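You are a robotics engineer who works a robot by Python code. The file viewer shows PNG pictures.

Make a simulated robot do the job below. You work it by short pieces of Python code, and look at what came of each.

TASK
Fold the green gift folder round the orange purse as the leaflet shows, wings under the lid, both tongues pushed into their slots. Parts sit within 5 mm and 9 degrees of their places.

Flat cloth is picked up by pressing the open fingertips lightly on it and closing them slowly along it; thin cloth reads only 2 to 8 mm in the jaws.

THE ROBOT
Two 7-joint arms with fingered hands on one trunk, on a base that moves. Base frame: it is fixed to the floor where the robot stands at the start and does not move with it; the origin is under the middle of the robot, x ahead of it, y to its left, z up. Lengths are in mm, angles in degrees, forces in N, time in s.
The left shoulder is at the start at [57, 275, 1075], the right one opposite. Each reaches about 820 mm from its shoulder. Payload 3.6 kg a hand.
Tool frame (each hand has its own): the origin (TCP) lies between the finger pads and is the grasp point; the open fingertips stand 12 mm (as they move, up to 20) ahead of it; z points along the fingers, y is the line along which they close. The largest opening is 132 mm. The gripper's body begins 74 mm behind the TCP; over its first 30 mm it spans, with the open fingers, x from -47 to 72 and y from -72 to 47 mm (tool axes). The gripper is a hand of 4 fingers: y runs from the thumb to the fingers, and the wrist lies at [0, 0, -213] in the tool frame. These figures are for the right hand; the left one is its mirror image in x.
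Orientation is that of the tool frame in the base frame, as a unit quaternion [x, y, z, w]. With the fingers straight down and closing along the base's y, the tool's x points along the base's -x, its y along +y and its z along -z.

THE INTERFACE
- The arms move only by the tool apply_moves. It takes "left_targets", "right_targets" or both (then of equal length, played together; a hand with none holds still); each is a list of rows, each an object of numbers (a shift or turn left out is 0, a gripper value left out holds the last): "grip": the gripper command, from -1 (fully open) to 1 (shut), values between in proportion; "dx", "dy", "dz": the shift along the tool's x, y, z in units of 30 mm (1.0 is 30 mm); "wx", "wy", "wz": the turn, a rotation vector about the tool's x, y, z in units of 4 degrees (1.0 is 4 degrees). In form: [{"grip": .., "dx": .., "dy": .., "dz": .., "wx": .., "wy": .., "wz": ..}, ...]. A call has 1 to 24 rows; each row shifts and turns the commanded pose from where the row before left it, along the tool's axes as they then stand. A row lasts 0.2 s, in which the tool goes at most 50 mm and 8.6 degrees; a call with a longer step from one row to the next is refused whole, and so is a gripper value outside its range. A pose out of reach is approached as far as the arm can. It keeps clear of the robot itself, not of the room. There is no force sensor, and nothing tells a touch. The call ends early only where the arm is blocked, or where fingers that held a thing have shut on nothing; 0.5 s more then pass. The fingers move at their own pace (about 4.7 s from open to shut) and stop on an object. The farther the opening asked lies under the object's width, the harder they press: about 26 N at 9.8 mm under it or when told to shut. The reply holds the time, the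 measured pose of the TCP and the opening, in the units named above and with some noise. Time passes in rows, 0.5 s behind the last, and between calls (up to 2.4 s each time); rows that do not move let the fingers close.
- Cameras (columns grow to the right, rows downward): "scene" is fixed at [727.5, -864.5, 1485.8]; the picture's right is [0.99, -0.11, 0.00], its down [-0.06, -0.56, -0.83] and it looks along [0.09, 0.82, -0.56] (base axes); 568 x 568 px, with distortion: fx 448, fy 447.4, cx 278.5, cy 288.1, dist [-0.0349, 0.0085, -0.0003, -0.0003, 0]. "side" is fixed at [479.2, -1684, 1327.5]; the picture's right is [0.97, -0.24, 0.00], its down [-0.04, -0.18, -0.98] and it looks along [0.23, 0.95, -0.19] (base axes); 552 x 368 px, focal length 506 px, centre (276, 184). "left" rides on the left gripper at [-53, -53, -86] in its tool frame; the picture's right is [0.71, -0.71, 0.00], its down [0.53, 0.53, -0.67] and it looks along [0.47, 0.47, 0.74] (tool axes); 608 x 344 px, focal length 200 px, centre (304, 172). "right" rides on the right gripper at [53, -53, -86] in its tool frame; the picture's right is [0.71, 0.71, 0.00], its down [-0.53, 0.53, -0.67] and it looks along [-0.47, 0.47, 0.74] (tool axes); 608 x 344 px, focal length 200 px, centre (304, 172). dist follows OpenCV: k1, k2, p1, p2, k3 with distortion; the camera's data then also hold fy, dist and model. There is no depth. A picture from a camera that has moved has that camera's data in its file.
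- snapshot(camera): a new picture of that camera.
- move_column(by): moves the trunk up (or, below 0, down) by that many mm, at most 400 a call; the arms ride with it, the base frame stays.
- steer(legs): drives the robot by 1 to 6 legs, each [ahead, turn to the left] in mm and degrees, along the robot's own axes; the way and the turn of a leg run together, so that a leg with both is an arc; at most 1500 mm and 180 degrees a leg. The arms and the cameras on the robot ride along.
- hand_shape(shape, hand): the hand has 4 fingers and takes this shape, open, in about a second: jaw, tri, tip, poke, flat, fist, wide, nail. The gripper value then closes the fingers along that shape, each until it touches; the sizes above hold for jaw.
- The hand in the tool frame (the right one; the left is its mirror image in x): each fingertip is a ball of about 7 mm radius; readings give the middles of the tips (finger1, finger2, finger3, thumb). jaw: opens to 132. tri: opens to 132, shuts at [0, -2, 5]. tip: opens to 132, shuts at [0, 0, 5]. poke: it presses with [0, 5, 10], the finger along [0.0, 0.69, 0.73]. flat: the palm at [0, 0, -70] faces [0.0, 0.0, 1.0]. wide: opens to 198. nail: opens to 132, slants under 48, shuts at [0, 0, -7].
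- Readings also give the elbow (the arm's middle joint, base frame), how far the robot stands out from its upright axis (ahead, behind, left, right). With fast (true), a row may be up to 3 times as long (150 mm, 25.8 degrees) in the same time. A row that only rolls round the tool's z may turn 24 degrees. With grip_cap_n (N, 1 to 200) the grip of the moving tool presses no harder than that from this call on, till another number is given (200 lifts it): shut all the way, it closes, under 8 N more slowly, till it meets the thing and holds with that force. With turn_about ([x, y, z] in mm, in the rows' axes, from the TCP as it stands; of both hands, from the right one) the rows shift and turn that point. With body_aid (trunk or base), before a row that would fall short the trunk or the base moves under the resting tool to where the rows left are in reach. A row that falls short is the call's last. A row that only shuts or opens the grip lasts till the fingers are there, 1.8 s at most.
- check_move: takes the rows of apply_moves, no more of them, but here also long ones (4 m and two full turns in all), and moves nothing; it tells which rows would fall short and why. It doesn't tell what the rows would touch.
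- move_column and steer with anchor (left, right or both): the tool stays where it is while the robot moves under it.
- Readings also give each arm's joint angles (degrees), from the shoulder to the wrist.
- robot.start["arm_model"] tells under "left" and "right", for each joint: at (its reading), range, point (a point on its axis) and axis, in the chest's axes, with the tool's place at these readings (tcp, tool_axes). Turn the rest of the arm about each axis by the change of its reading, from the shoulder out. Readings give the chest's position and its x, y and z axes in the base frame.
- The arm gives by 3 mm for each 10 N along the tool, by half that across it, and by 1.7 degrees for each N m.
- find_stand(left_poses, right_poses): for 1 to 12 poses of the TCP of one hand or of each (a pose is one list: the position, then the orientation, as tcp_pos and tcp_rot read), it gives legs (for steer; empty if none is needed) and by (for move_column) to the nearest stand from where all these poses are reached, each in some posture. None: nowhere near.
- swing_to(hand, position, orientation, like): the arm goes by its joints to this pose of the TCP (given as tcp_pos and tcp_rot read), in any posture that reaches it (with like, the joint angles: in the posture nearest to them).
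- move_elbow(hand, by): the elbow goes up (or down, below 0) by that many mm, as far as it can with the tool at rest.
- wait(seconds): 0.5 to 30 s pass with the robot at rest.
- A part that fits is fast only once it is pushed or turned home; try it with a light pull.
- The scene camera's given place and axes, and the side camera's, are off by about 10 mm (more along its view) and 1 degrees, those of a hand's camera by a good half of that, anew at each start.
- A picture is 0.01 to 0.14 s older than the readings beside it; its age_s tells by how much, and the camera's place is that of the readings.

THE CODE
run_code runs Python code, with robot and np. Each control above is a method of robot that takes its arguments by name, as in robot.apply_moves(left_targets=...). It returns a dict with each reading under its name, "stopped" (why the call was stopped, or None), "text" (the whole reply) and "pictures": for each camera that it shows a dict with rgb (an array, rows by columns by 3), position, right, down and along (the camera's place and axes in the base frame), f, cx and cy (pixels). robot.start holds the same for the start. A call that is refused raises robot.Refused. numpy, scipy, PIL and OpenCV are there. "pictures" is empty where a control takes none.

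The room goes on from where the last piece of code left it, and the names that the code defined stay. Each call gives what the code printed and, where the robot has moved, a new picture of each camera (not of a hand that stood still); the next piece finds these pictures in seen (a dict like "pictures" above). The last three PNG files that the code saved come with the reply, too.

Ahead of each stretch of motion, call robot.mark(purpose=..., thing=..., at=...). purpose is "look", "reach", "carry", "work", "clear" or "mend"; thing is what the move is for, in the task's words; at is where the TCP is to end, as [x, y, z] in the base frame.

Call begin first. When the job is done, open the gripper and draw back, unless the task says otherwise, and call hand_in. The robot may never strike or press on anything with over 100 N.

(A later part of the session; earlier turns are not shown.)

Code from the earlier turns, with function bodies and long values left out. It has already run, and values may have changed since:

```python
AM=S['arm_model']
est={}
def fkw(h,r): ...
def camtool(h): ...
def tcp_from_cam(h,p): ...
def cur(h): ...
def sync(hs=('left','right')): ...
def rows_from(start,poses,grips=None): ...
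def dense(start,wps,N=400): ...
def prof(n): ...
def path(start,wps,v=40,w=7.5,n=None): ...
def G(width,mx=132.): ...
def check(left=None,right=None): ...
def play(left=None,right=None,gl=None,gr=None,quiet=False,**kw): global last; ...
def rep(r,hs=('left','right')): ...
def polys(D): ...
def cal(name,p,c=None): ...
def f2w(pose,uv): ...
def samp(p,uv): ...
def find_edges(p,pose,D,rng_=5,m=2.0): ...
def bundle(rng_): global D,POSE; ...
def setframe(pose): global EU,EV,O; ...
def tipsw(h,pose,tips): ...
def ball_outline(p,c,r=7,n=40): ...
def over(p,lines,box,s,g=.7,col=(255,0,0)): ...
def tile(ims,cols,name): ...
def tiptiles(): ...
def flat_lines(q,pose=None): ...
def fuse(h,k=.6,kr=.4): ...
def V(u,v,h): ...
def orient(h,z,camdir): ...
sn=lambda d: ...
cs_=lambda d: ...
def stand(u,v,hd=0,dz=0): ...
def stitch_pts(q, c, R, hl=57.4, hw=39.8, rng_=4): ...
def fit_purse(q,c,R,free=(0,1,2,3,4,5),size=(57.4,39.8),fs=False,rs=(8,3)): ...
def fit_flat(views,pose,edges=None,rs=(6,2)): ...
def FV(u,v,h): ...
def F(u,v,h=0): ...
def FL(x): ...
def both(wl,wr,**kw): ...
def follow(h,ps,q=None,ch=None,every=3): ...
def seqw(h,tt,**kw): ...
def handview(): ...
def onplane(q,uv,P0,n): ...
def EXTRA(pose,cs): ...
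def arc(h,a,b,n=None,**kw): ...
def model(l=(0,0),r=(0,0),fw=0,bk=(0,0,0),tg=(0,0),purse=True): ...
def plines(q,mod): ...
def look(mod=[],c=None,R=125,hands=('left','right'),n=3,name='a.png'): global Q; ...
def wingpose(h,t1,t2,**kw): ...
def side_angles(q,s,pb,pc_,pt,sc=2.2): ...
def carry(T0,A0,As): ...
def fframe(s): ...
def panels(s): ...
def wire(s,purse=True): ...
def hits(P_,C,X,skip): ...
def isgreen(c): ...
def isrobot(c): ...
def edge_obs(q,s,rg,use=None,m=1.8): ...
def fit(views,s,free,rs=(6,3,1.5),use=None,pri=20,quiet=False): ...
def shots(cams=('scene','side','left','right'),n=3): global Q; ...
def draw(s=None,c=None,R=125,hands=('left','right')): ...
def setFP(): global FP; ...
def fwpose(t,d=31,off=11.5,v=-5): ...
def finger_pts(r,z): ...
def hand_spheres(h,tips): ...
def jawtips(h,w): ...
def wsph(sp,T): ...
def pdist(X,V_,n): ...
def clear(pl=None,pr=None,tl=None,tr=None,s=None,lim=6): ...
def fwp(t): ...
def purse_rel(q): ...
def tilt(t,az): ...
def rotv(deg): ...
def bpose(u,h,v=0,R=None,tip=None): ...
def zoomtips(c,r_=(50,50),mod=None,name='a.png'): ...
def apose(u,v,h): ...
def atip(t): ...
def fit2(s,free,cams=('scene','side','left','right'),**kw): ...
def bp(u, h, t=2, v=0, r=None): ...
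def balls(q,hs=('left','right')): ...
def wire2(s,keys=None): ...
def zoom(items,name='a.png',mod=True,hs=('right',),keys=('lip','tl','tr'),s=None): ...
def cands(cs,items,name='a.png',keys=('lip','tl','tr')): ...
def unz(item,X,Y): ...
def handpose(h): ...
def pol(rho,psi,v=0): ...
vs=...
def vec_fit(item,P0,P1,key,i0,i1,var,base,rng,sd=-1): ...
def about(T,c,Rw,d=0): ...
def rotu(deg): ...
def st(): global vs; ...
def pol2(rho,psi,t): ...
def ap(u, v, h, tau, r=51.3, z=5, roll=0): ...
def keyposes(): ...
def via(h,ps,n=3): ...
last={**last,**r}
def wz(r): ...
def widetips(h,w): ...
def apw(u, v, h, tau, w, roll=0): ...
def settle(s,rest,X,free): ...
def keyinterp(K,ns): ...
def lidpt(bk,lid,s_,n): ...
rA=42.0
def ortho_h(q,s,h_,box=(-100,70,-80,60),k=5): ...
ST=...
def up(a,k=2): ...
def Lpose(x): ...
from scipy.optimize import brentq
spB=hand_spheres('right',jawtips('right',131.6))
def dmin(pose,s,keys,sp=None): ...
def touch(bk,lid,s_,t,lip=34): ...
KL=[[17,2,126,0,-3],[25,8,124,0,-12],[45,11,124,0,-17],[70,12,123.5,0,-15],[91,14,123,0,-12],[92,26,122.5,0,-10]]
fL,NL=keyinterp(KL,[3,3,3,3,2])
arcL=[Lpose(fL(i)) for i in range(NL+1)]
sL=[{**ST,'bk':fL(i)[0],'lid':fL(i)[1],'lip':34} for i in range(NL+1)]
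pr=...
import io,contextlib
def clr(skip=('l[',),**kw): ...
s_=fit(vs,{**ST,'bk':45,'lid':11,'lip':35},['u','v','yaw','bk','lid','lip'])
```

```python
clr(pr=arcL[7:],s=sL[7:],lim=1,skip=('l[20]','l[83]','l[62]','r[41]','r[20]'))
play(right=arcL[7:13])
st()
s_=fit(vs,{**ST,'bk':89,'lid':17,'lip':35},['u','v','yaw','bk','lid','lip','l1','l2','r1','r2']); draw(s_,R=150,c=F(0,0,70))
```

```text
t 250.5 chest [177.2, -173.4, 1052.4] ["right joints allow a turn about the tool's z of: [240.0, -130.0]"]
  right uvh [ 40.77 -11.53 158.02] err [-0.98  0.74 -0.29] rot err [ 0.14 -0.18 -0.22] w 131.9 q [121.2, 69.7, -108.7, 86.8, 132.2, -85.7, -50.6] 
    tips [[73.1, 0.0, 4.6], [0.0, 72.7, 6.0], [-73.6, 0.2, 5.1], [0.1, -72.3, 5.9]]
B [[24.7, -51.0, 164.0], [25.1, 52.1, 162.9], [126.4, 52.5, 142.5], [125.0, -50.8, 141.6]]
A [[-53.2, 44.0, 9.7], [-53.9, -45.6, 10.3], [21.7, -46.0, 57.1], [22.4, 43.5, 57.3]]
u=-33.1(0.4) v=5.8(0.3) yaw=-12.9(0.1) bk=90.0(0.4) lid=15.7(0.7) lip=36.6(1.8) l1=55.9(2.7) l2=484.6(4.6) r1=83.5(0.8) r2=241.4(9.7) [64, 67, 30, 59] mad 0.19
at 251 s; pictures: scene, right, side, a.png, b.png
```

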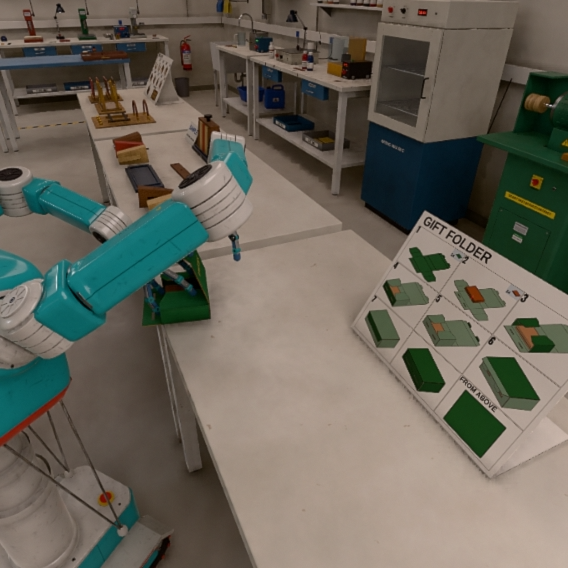

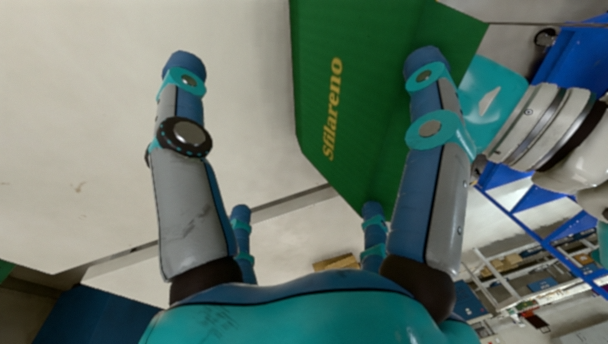

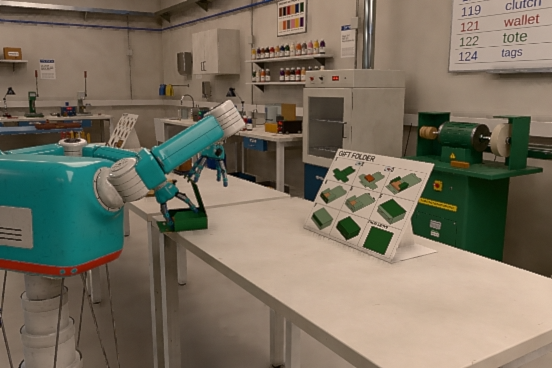

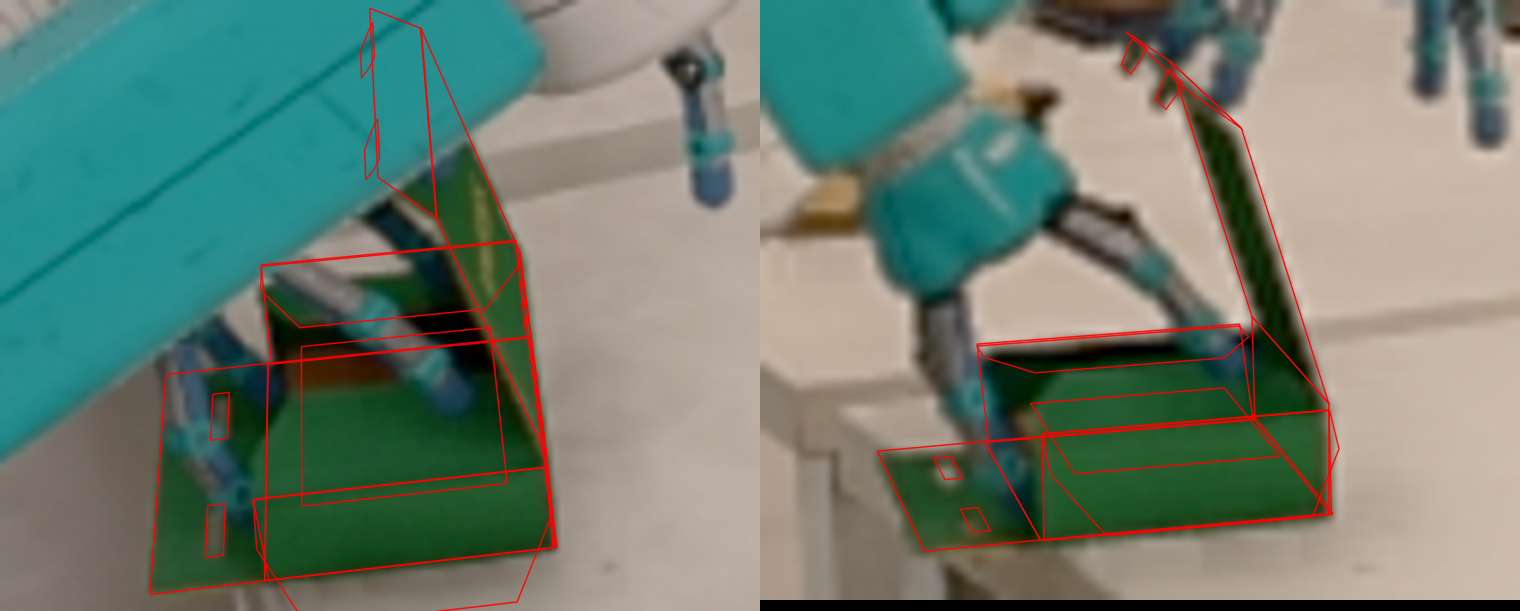

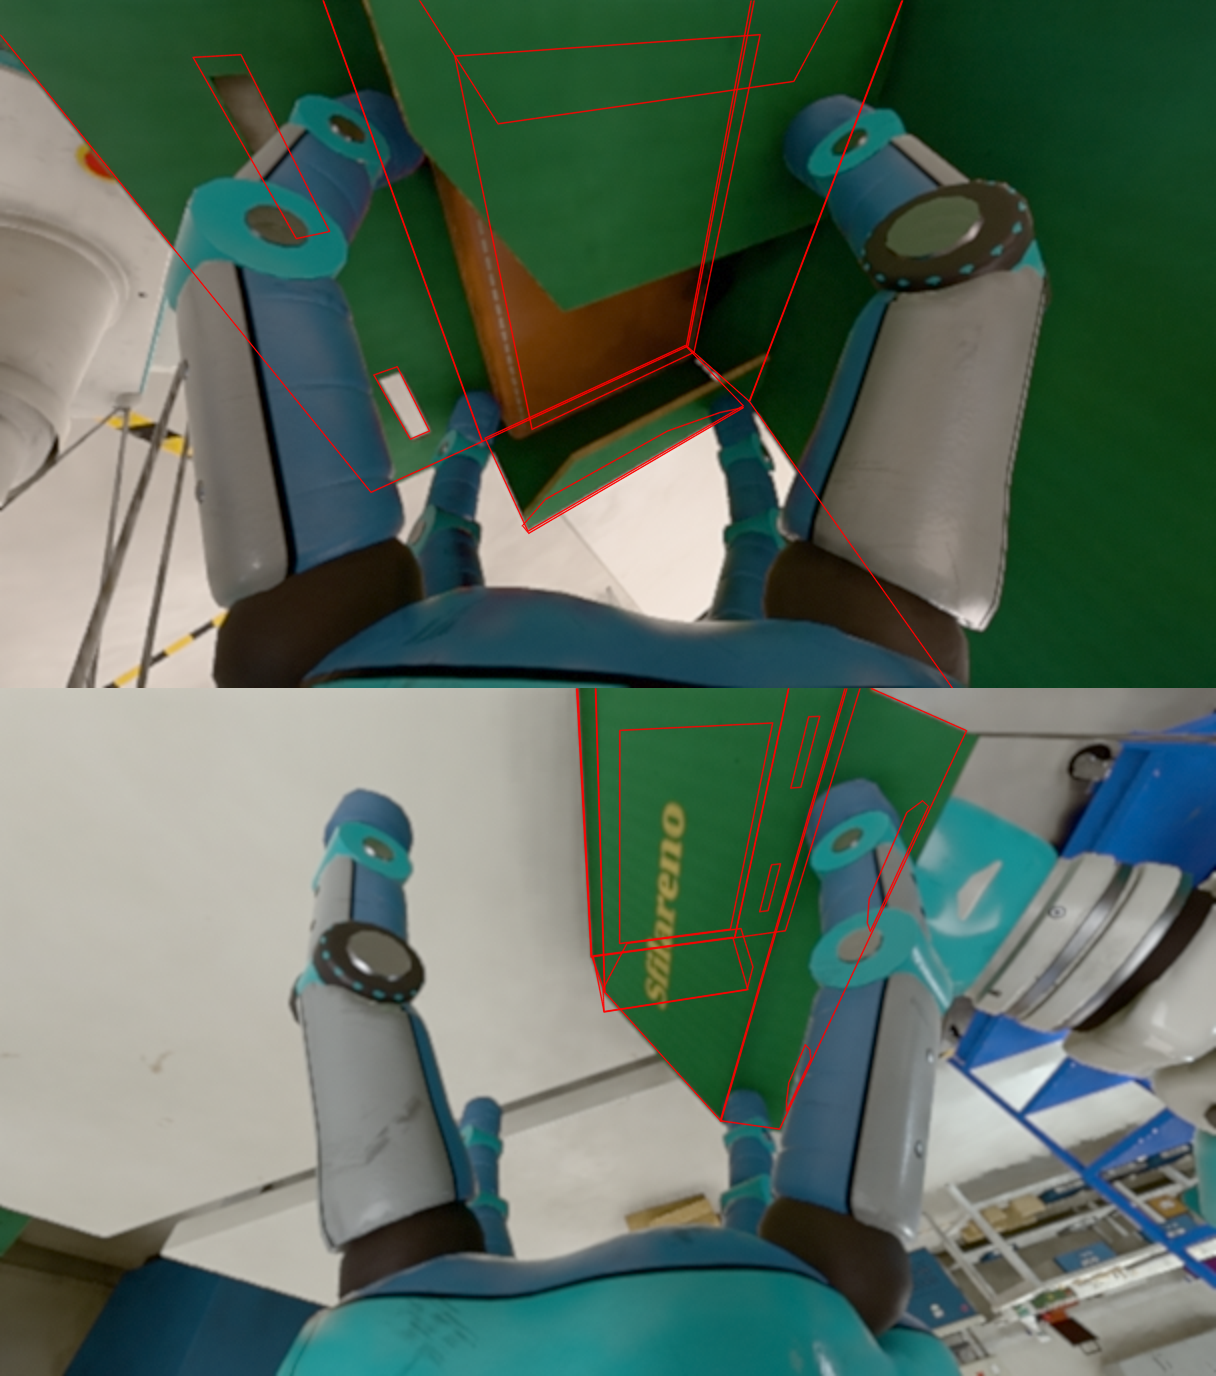

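```python
ST.update(u=-33.5,v=5.1,bk=90,lid=15.7,lip=35); setFP()
print(last['left_gripper_width'],last['left_fingertips'],rA)
tA=widetips('left',113); print(tA)
print(FL(tipsw('left',est['left'],tA)).round(1))
print([j['range'] for j in AM['left']['joints']] if 'joints' in AM['left'] else AM['left'].keys())
rW=(113/2+7)/np.sqrt(2); zW=float(tA[0,2]); print(rW,zW)
KA=[(17,55,29,27),(0,55,29,34),(-16,54,28,41),(-33,53,28,47),(-36,52,37,54)]
for ua,ha,tau,ld in KA:
    pl_=[ap(ua,0,ha,tau,rW,zW)]; pr_=[bp(*lidpt(90,ld,121,3.5),-10)]
    print(ua,ld,FL(tipsw('left',pl_[0],tA)).round(1).tolist()); clr(skip=('r[41]','r[20]'),pl=pl_,pr=pr_,tl=tA,s={**ST,'lid':ld},lim=10)
```

```text
113.6 [[-63.0, -0.3, 5.3], [0.3, 63.1, 4.6], [63.3, 0.4, 5.5], [0.4, -63.3, 5.5]] 42.0
[[-63.5   0.    5. ]
 [  0.   63.5   5. ]
 [ 63.5   0.    5. ]
 [  0.  -63.5   5. ]]
[[-54.9  46.3   3. ]
 [-55.2 -43.5   3. ]
 [ 20.6 -43.8  51.3]
 [ 20.9  46.   51.3]]
dict_keys(['at', 'range', 'point', 'axis', 'slides', 'tcp', 'tool_axes'])
44.90128060534577 5.0
17 27 [[-61.5, 44.9, 11.5], [-61.5, -44.9, 11.5], [17.0, -44.9, 55.0], [17.0, 44.9, 55.0]]
0 l[20]-base:4 l[83]-l2:-2 l[62]-r2:-5 l[20]-fw:3 l[20]-table:5
0 34 [[-78.5, 44.9, 11.5], [-78.5, -44.9, 11.5], [0.0, -44.9, 55.0], [0.0, 44.9, 55.0]]
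0 l[83]-l2:-2 l[62]-r2:-5 l[20]-fw:3 l[20]-table:5
-16 41 [[-95.3, 44.9, 11.8], [-95.3, -44.9, 11.8], [-16.0, -44.9, 54.0], [-16.0, 44.9, 54.0]]
0 l[83]-l2:-3 l[62]-r2:-6 l[20]-fw:4
-33 47 [[-112.3, 44.9, 10.8], [-112.3, -44.9, 10.8], [-33.0, -44.9, 53.0], [-33.0, 44.9, 53.0]]
0 l[83]-l2:-4 l[62]-r2:-7 l[20]-fw:9
-36 54 [[-107.7, 44.9, -2.0], [-107.7, -44.9, -2.0], [-36.0, -44.9, 52.0], [-36.0, 44.9, 52.0]]
0 l[83]-l2:-5 l[62]-r2:-8 l[20]-fw:0 l[69]-tl:6 l[48]-tr:6
at 251 s; pictures: none, as the robot has not moved
```

```python
GA=G(113,198)
def aw(u,h,tau,v=0): return ap(u,v,h,tau,rW,zW)
def bl(ld,s_=121,n=3.5,t=-10,bk=90): return bp(*lidpt(bk,ld,s_,n),t)
pr=[bl(19,122.8,3.1,-11.5),bl(23.5,122.5,3.1,-11),bl(27,122.2,3.2,-10.5),bl(29,122,3.3),bl(30.5,121.7,3.4),bl(32,121.4,3.5),bl(33.5,121.2,3.6),bl(34.5,121,3.7)]
pl=[est['left']]*2+[aw(20.5,53,32,1),aw(19,55.5,29.5,.5),aw(15,55.5,29),aw(9,55.3,29),aw(3,55,29),aw(0,55,29)]
clr(skip=('r[41]','r[20]','l[20]','l[83]','l[62]'),pl=pl,pr=pr,tl=tA,s=[{**ST,'lid':x} for x in (19,23.5,27,29,30.5,32,33.5,34.5)],lim=10)
if check(pl,pr):
    robot.mark(purpose='work',thing='lid of the gift folder',at=pr[-1][0].tolist())
    play(pl,pr,gl=GA); st()
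    s_=fit(vs,{**ST,'bk':89,'lid':35,'lip':35},['u','v','yaw','bk','lid','lip']); draw(s_,R=130,c=F(-20,0,60))
```

```text
0 l[41]-fw:-5
1 l[41]-fw:-5
2 l[41]-fw:-3
every row is in reach
left fingertips at the last pose, as now bent (base frame): [[516.0, 90.0, 863.0], [525.0, 1.0, 863.0], [603.0, 8.0, 907.0], [594.0, 97.0, 906.0]]
right fingertips at the last pose, as now bent (base frame): [[593.0, 1.0, 999.0], [583.0, 103.0, 998.0], [684.0, 113.0, 981.0], [694.0, 10.0, 980.0]]
t 252.6 chest [177.7, -173.1, 1052.3] ["left joints allow a turn about the tool's z of: [90.0, -240.0]", "right joints allow a turn about the tool's z of: [230.0, -140.0]"]
  left uvh [-73.02  13.47  38.37] err [ 1.11 -0.97  0.76] rot err [-0.15 -0.04  0.16] w 113.2 q [104.2, 6.4, -78.2, 83.3, 74.1, -64.4, -83.2] 
    tips [[-63.0, -0.3, 5.3], [0.3, 64.4, 5.5], [63.2, 0.6, 5.6], [0.4, -63.3, 5.5]]
  right uvh [  7.2   -3.23 142.25] err [-0.14  1.06 -0.09] rot err [-0.01  0.08  0.1 ] w 131.7 q [122.1, 69.9, -108.2, 95.8, 129.9, -81.0, -43.3] 
    tips [[73.1, 0.0, 4.6], [0.1, 73.1, 5.3], [-73.6, 0.2, 5.1], [-0.4, -73.0, 4.7]]
B [[-10.1, -50.8, 146.8], [-10.5, 52.5, 146.1], [91.6, 53.3, 128.1], [91.9, -50.3, 128.6]]
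A [[-76.7, 43.9, 12.1], [-77.2, -46.6, 11.6], [1.1, -45.7, 55.1], [1.5, 43.9, 55.3]]
u=-33.8(0.4) v=6.4(0.3) yaw=-13.3(0.1) bk=90.6(0.3) lid=33.3(0.4) lip=32.6(1.6) [86, 48, 43, 64] mad 0.3
at 253 s; pictures: scene, right, left, side, a.png, b.png
```

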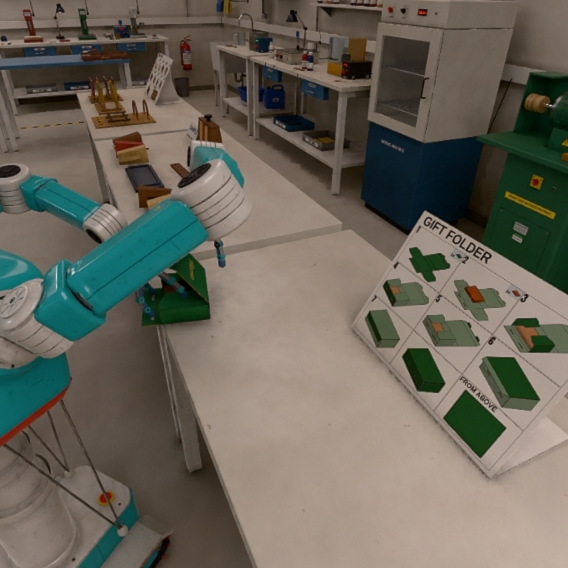

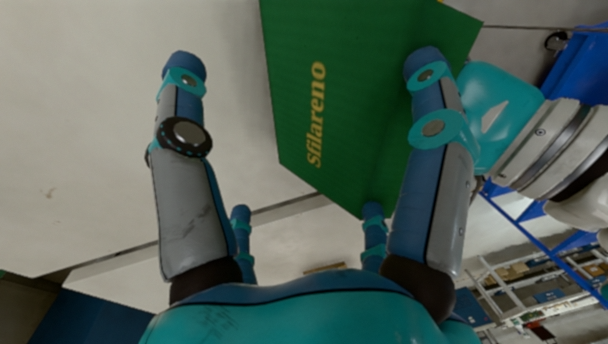

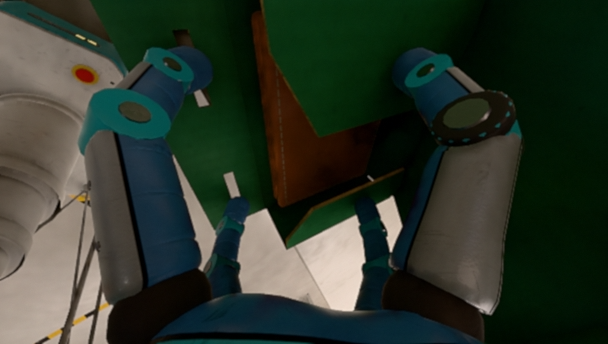

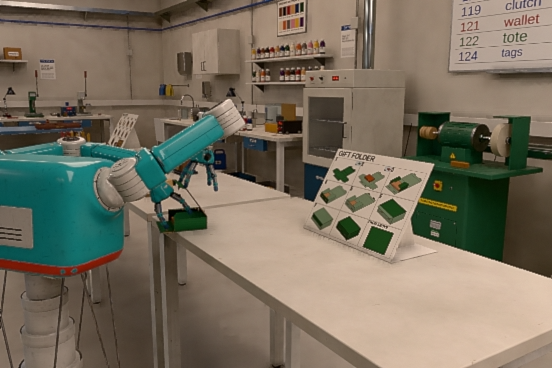

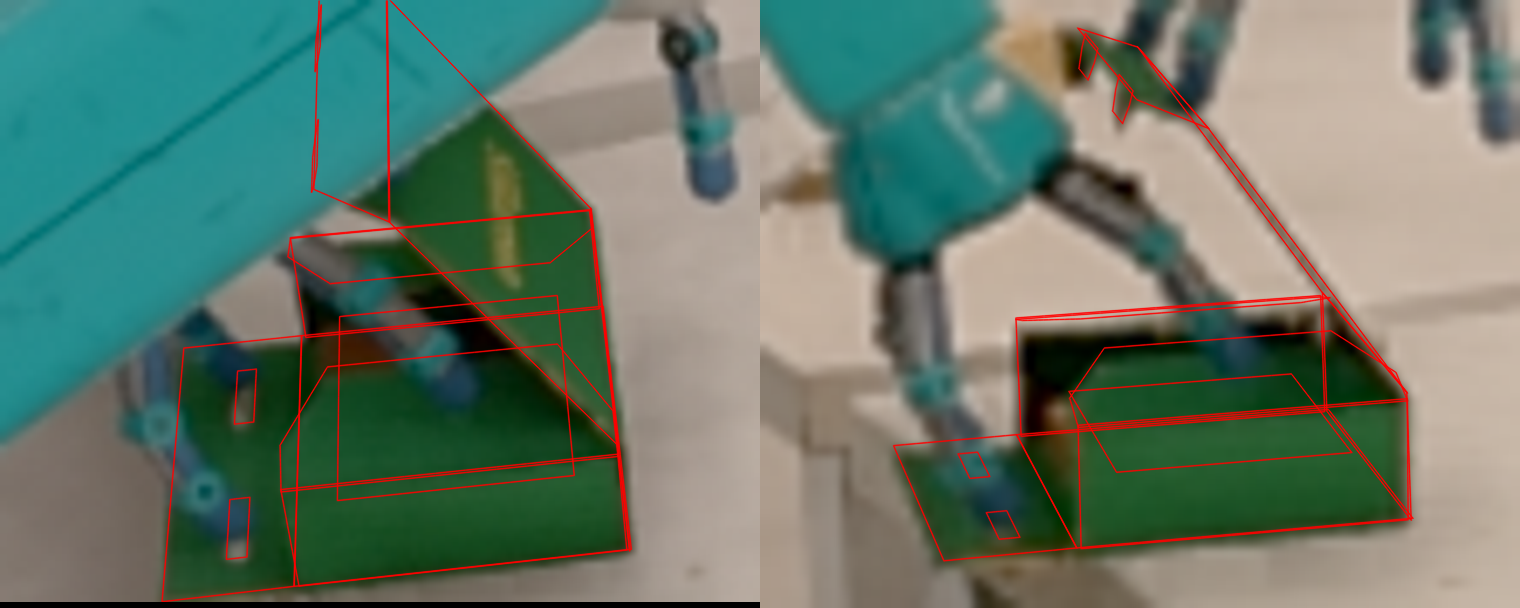

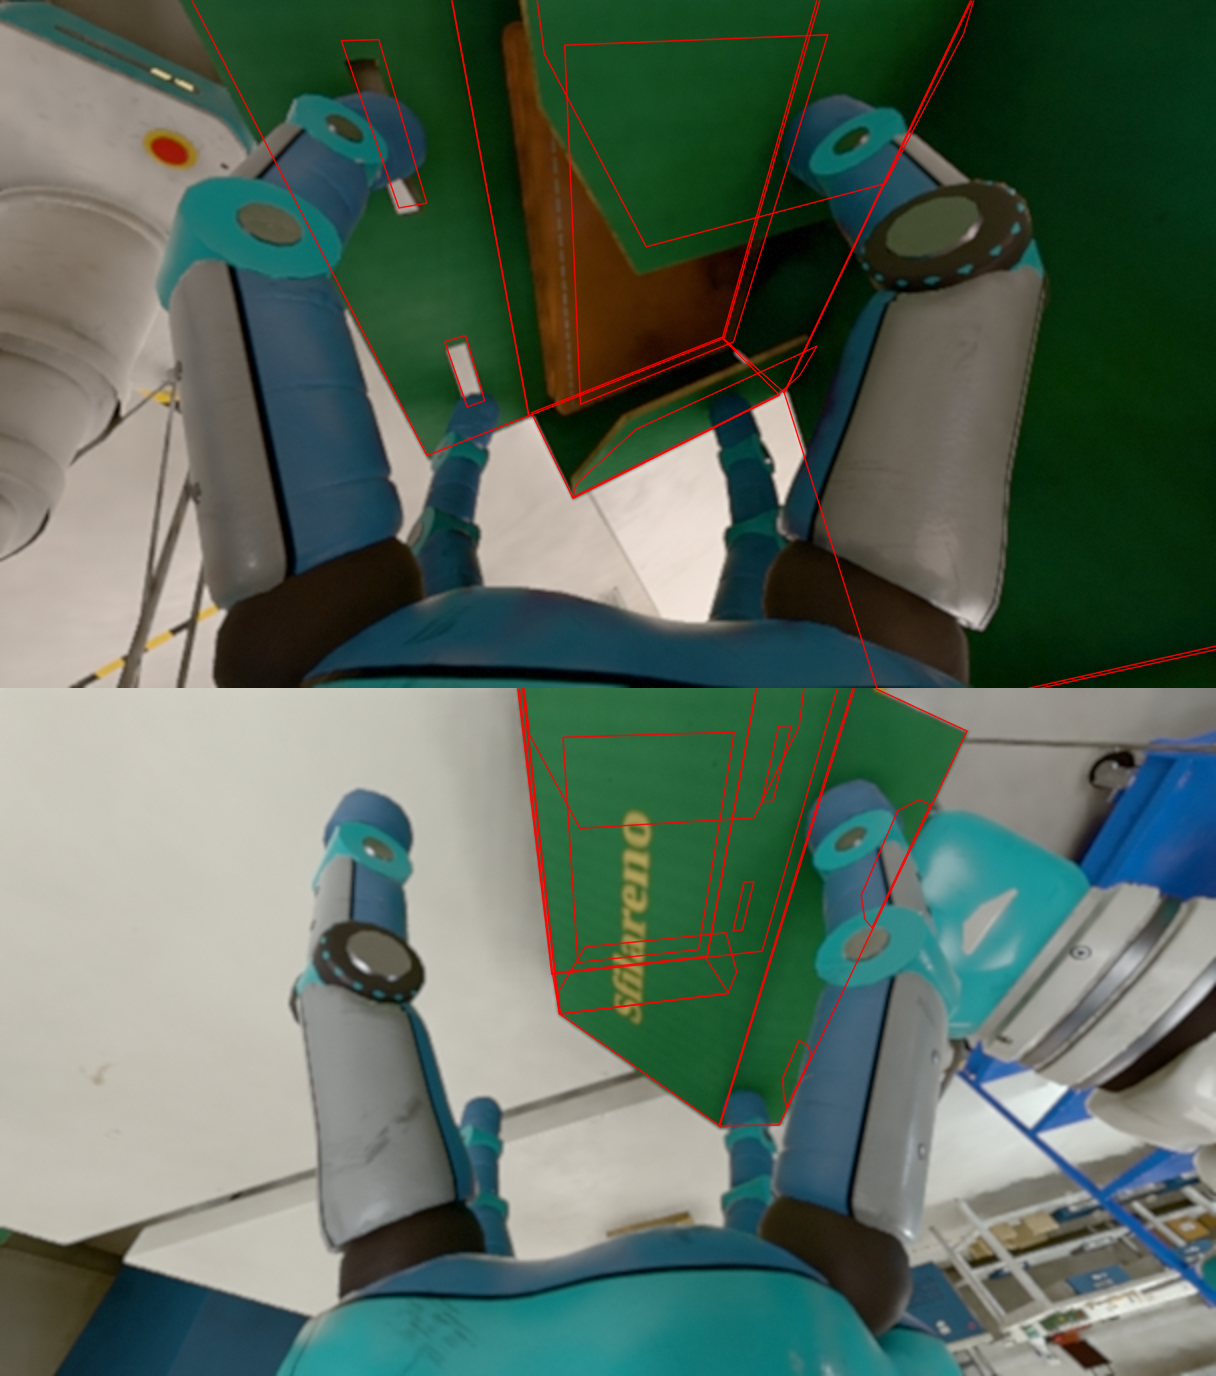

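```python
lds=[35.5,37,39,41.5,43.5,45]; ss=[119.5,116.5,113,110,107.5,106]; ns_=[5.2,7.3,8.2,8.3,8.3,8.3]; tt=[-11,-12.5,-14,-15.5,-17,-18]
pr=[bl(a,b,c,d) for a,b,c,d in zip(lds,ss,ns_,tt)]
pl=[aw(u_,h_,29,1) for u_,h_ in zip([-4,-10,-17,-24,-30,-33],[54.8,54.5,54.2,54,54,54])]
clr(skip=('r[41]','r[20]','l[20]','l[83]','l[62]'),pl=pl,pr=pr,tl=tA,s=[{**ST,'lid':x} for x in lds],lim=8)
if check(pl,pr):
    robot.mark(purpose='work',thing='lid of the gift folder',at=pr[-1][0].tolist())
    play(pl,pr,gl=GA); st()
    s_=fit(vs,{**ST,'bk':89,'lid':46,'lip':35},['u','v','yaw','bk','lid','lip']); draw(s_,R=130,c=F(-20,0,60))
```

```text
every row is in reach
left fingertips at the last pose, as now bent (base frame): [[484.0, 87.0, 862.0], [492.0, -2.0, 862.0], [570.0, 6.0, 905.0], [561.0, 95.0, 905.0]]
right fingertips at the last pose, as now bent (base frame): [[589.0, 0.0, 978.0], [579.0, 103.0, 978.0], [677.0, 112.0, 946.0], [687.0, 10.0, 946.0]]
t 254.3 chest [177.7, -173.0, 1052.3] ["left joints allow a turn about the tool's z of: [100.0, -250.0]", "right joints allow a turn about the tool's z of: [240.0, -130.0]"]
  left uvh [-106.73   23.03   34.81] err [-0.65  0.22 -1.8 ] rot err [-0.05 -0.01  0.23] w 113.4 q [103.4, 11.3, -78.6, 93.9, 71.8, -65.7, -77.1] 
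    tips [[-63.0, -0.3, 5.3], [0.3, 64.4, 5.5], [64.0, 0.1, 5.0], [0.4, -63.3, 5.5]]
  right uvh [  3.95  -3.5  115.59] err [ 1.14 -0.26  1.37] rot err [ 0.11 -0.11 -0.04] w 132.0 q [115.8, 70.4, -106.7, 94.0, 134.4, -79.4, -47.7] 
    tips [[73.1, 0.0, 4.6], [0.2, 72.3, 6.0], [-73.6, 0.2, 5.1], [-0.4, -73.0, 4.7]]
B [[-12.2, -51.7, 127.0], [-12.2, 51.0, 125.8], [86.3, 52.2, 94.9], [86.3, -51.3, 95.0]]
A [[-111.8, 45.7, 8.6], [-112.2, -44.8, 8.0], [-33.3, -44.1, 52.4], [-33.5, 45.7, 51.8]]
u=-33.2(0.3) v=6.3(0.3) yaw=-13.5(0.1) bk=90.6(0.4) lid=43.8(0.6) lip=35.6(1.2) [81, 52, 27, 55] mad 0.26
at 254 s; pictures: scene, right, left, side, a.png, b.png
```

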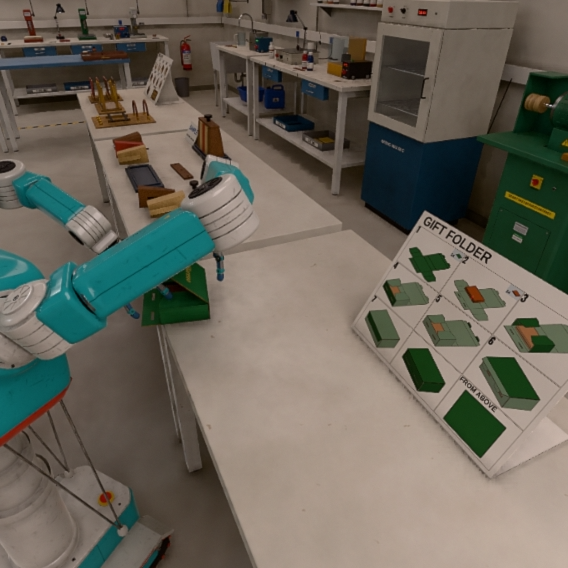

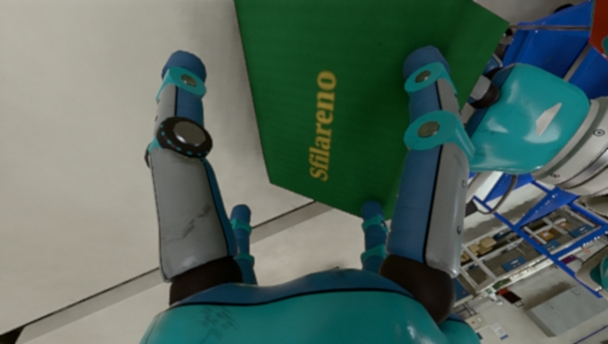

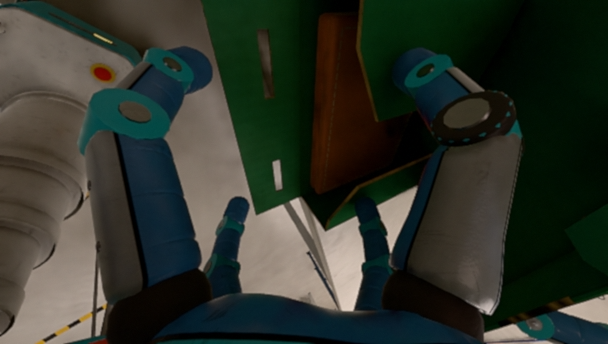

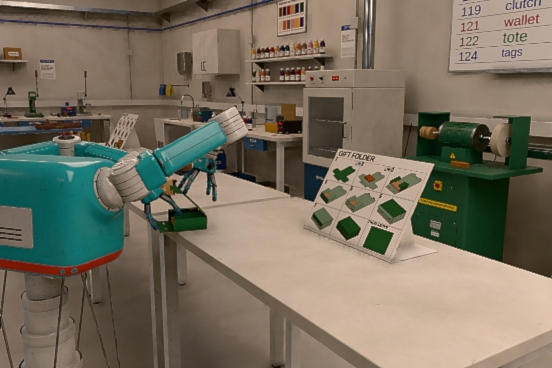

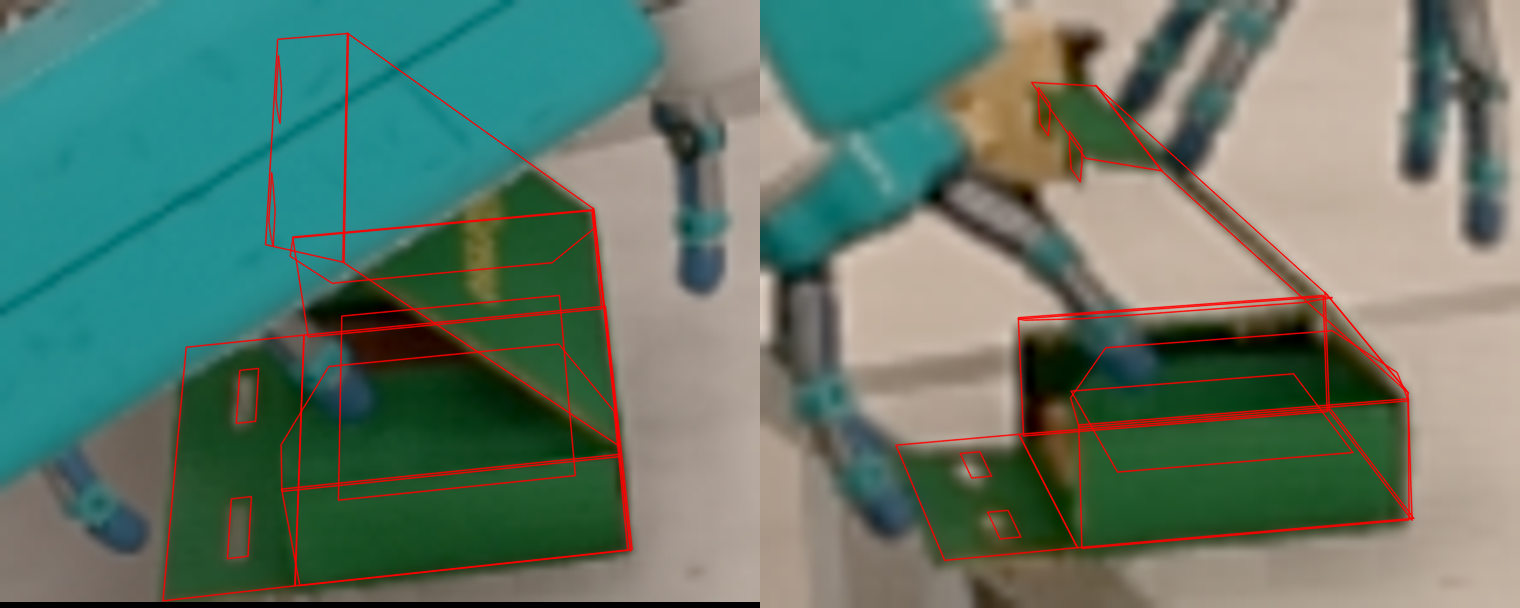

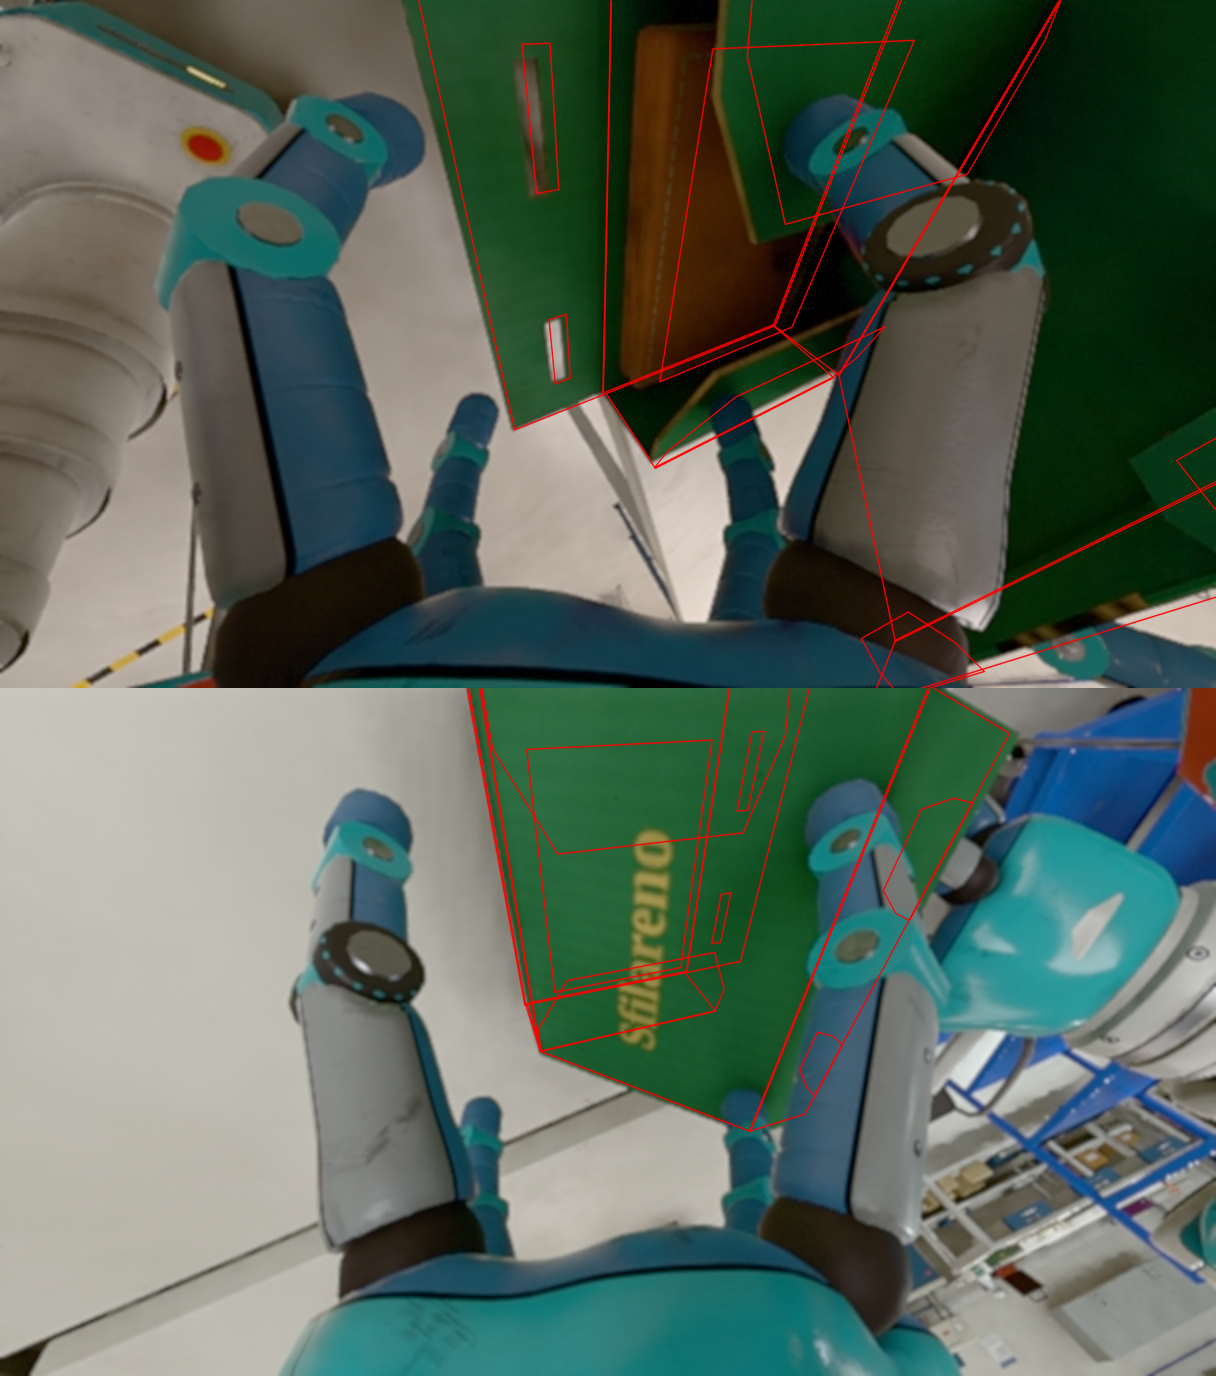

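```python
ST.update(u=-33.4,v=6.2,yaw=-13.4,bk=90.6,lid=43.8,lip=35,l1=91,l2=84,r1=88,r2=86); setFP()
def al(u,h,tau,v=0): return aw(u+2*rW*cs_(tau),h+2*rW*sn(tau),tau,v)
def bl(ld,s_=121,n=3.5,t=-10,bk=90.6): return bp(*lidpt(bk,ld,s_,n),t)
print(FL(est['right'][0]),FL(est['left'][0]))
lds=[45.5,47.5,50,52,53.5,54.5,55,55.3]; ss=[104.5,102,99.5,97.5,96,95,94.5,94.3]; tt=[-19,-20.5,-22,-23.5,-25,-26,-27,-27.5]
pr=[bl(a,b,8.3,d) for a,b,d in zip(lds,ss,tt)]
pl=[aw(-34,53.8,30.5),aw(-35,53.4,33.5),aw(-36.5,53,36.5),al(-108,-3,38.5),al(-108,-3,40.5),al(-108,-3,43),al(-108,-3,45),al(-108,-3,46)]
clr(skip=('r[41]','r[20]','l[20]','l[83]','l[62]'),pl=pl,pr=pr,tl=tA,s=[{**ST,'lid':x} for x in lds],lim=8)
check(pl,pr); follow('left',pl);follow('right',pr); print(AM['left']['range'],AM['right']['range'])
```

```text
[ 37.41  -0.8  114.23] [-74.54  -0.69  36.6 ]
4 l[69]-tl:7 l[48]-tr:7
5 l[71]-tl:6 l[50]-tr:6
6 l[41]-fw:1 l[72]-tl:6 l[51]-tr:6
7 l[72]-tl:6 l[51]-tr:6
every row is in reach
left fingertips at the last pose, as now bent (base frame): [[487.0, 89.0, 849.0], [495.0, -1.0, 848.0], [557.0, 5.0, 913.0], [549.0, 94.0, 913.0]]
right fingertips at the last pose, as now bent (base frame): [[584.0, 1.0, 957.0], [575.0, 103.0, 956.0], [666.0, 112.0, 909.0], [675.0, 9.0, 909.0]]
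left 0 [-107.   24.   35.] [103.  12. -79.  95.  70. -64. -77.] 0.0 elbow [-363.  293.  253.] wrist [-212.   49.  219.]
left 3 [-107.   24.   29.] [100.  14. -81. 102.  57. -62. -69.] 0.0 elbow [-369.  308.  239.] wrist [-236.   55.  196.]
left 6 [-111.   25.   32.] [ 97.  16. -81. 107.  46. -61. -62.] 0.0 elbow [-376.  320.  227.] wrist [-257.   60.  183.]
left 7 [-112.   25.   33.] [ 97.  16. -81. 108.  45. -62. -61.] 0.0 elbow [-377.  322.  225.] wrist [-261.   60.  181.]
right 0 [  2.  -2. 111.] [ 115.   70. -107.   93.  135.  -79.  -48.] 0.0 elbow [ -18. -290.  357.] wrist [ 69. -18. 312.]
right 3 [-2. -1. 94.] [ 111.   70. -106.   92.  138.  -78.  -51.] 0.0 elbow [ -13. -289.  345.] wrist [ 80. -21. 290.]
right 6 [-4. -1. 86.] [ 109.   69. -106.   91.  140.  -78.  -53.] 0.0 elbow [  -9. -288.  336.] wrist [ 90. -23. 276.]
right 7 [-4. -1. 85.] [ 109.   69. -106.   91.  141.  -78.  -53.] 0.0 elbow [  -9. -288.  334.] wrist [ 91. -24. 274.]
[[-66.0, 170.0], [-23.0, 147.0], [-147.0, 147.0], [2.0, 144.0], [-164.0, 164.0], [-115.0, 115.0], [-172.0, 172.0]] [[-66.0, 170.0], [-23.0, 147.0], [-147.0, 147.0], [2.0, 144.0], [-164.0, 164.0], [-115.0, 115.0], [-172.0, 172.0]]
at 254 s; pictures: scene, side
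```

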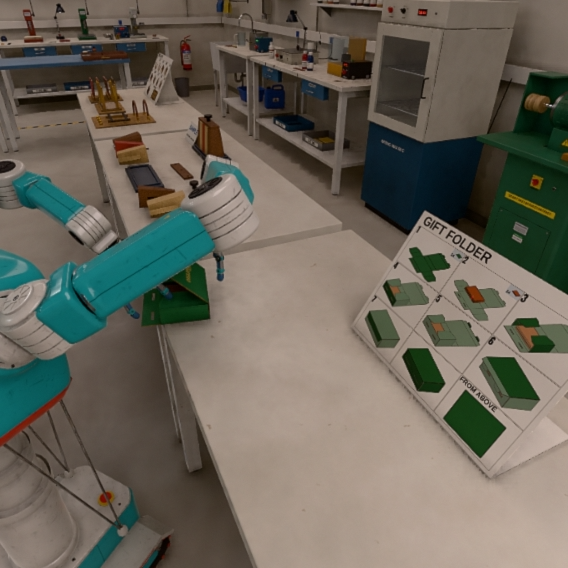

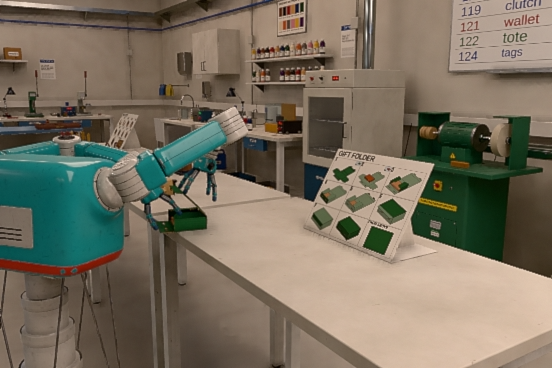

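```python
robot.mark(purpose='work',thing='lid of the gift folder',at=pr[-1][0].tolist())
play(pl,pr,gl=GA); st()
s_=fit(vs,{**ST,'bk':90,'lid':55,'lip':35},['u','v','yaw','bk','lid','lip']); draw(s_,R=130,c=F(-20,0,50))
```

```text
t 256.2 chest [177.8, -173.4, 1054.4] ["left joints allow a turn about the tool's z of: [100.0, -170.0]", "right joints allow a turn about the tool's z of: [240.0, -130.0]"]
  left uvh [-111.57   24.81   32.9 ] err [ 0.04 -0.02  0.13] rot err [-0.2   0.    0.21] w 112.0 q [98.2, 16.0, -82.7, 108.1, 44.8, -60.8, -59.3] 
    tips [[-63.0, -0.3, 5.3], [0.3, 64.4, 5.5], [63.3, -0.7, 5.6], [0.4, -63.3, 5.5]]
  right uvh [-5.27 -0.47 86.82] err [-0.97  0.26  1.83] rot err [-0.01  0.15  0.2 ] w 131.7 q [109.3, 69.4, -106.3, 91.0, 141.3, -77.9, -53.5] 
    tips [[73.1, 0.0, 4.6], [0.3, 72.7, 5.3], [-73.6, 0.2, 5.1], [-0.4, -73.0, 4.7]]
B [[-18.8, -51.8, 106.8], [-19.5, 51.1, 106.0], [72.3, 52.3, 58.2], [72.9, -51.2, 58.6]]
A [[-107.5, 44.5, -2.8], [-107.7, -46.0, -3.4], [-44.8, -44.0, 61.7], [-45.3, 44.7, 61.4]]
u=-34.8(0.3) v=8.0(0.5) yaw=-13.0(0.1) bk=90.0(0.4) lid=54.1(0.5) lip=39.3(1.5) [71, 52, 61, 62] mad 0.3
at 256 s; pictures: scene, right, left, side, a.png, b.png
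```

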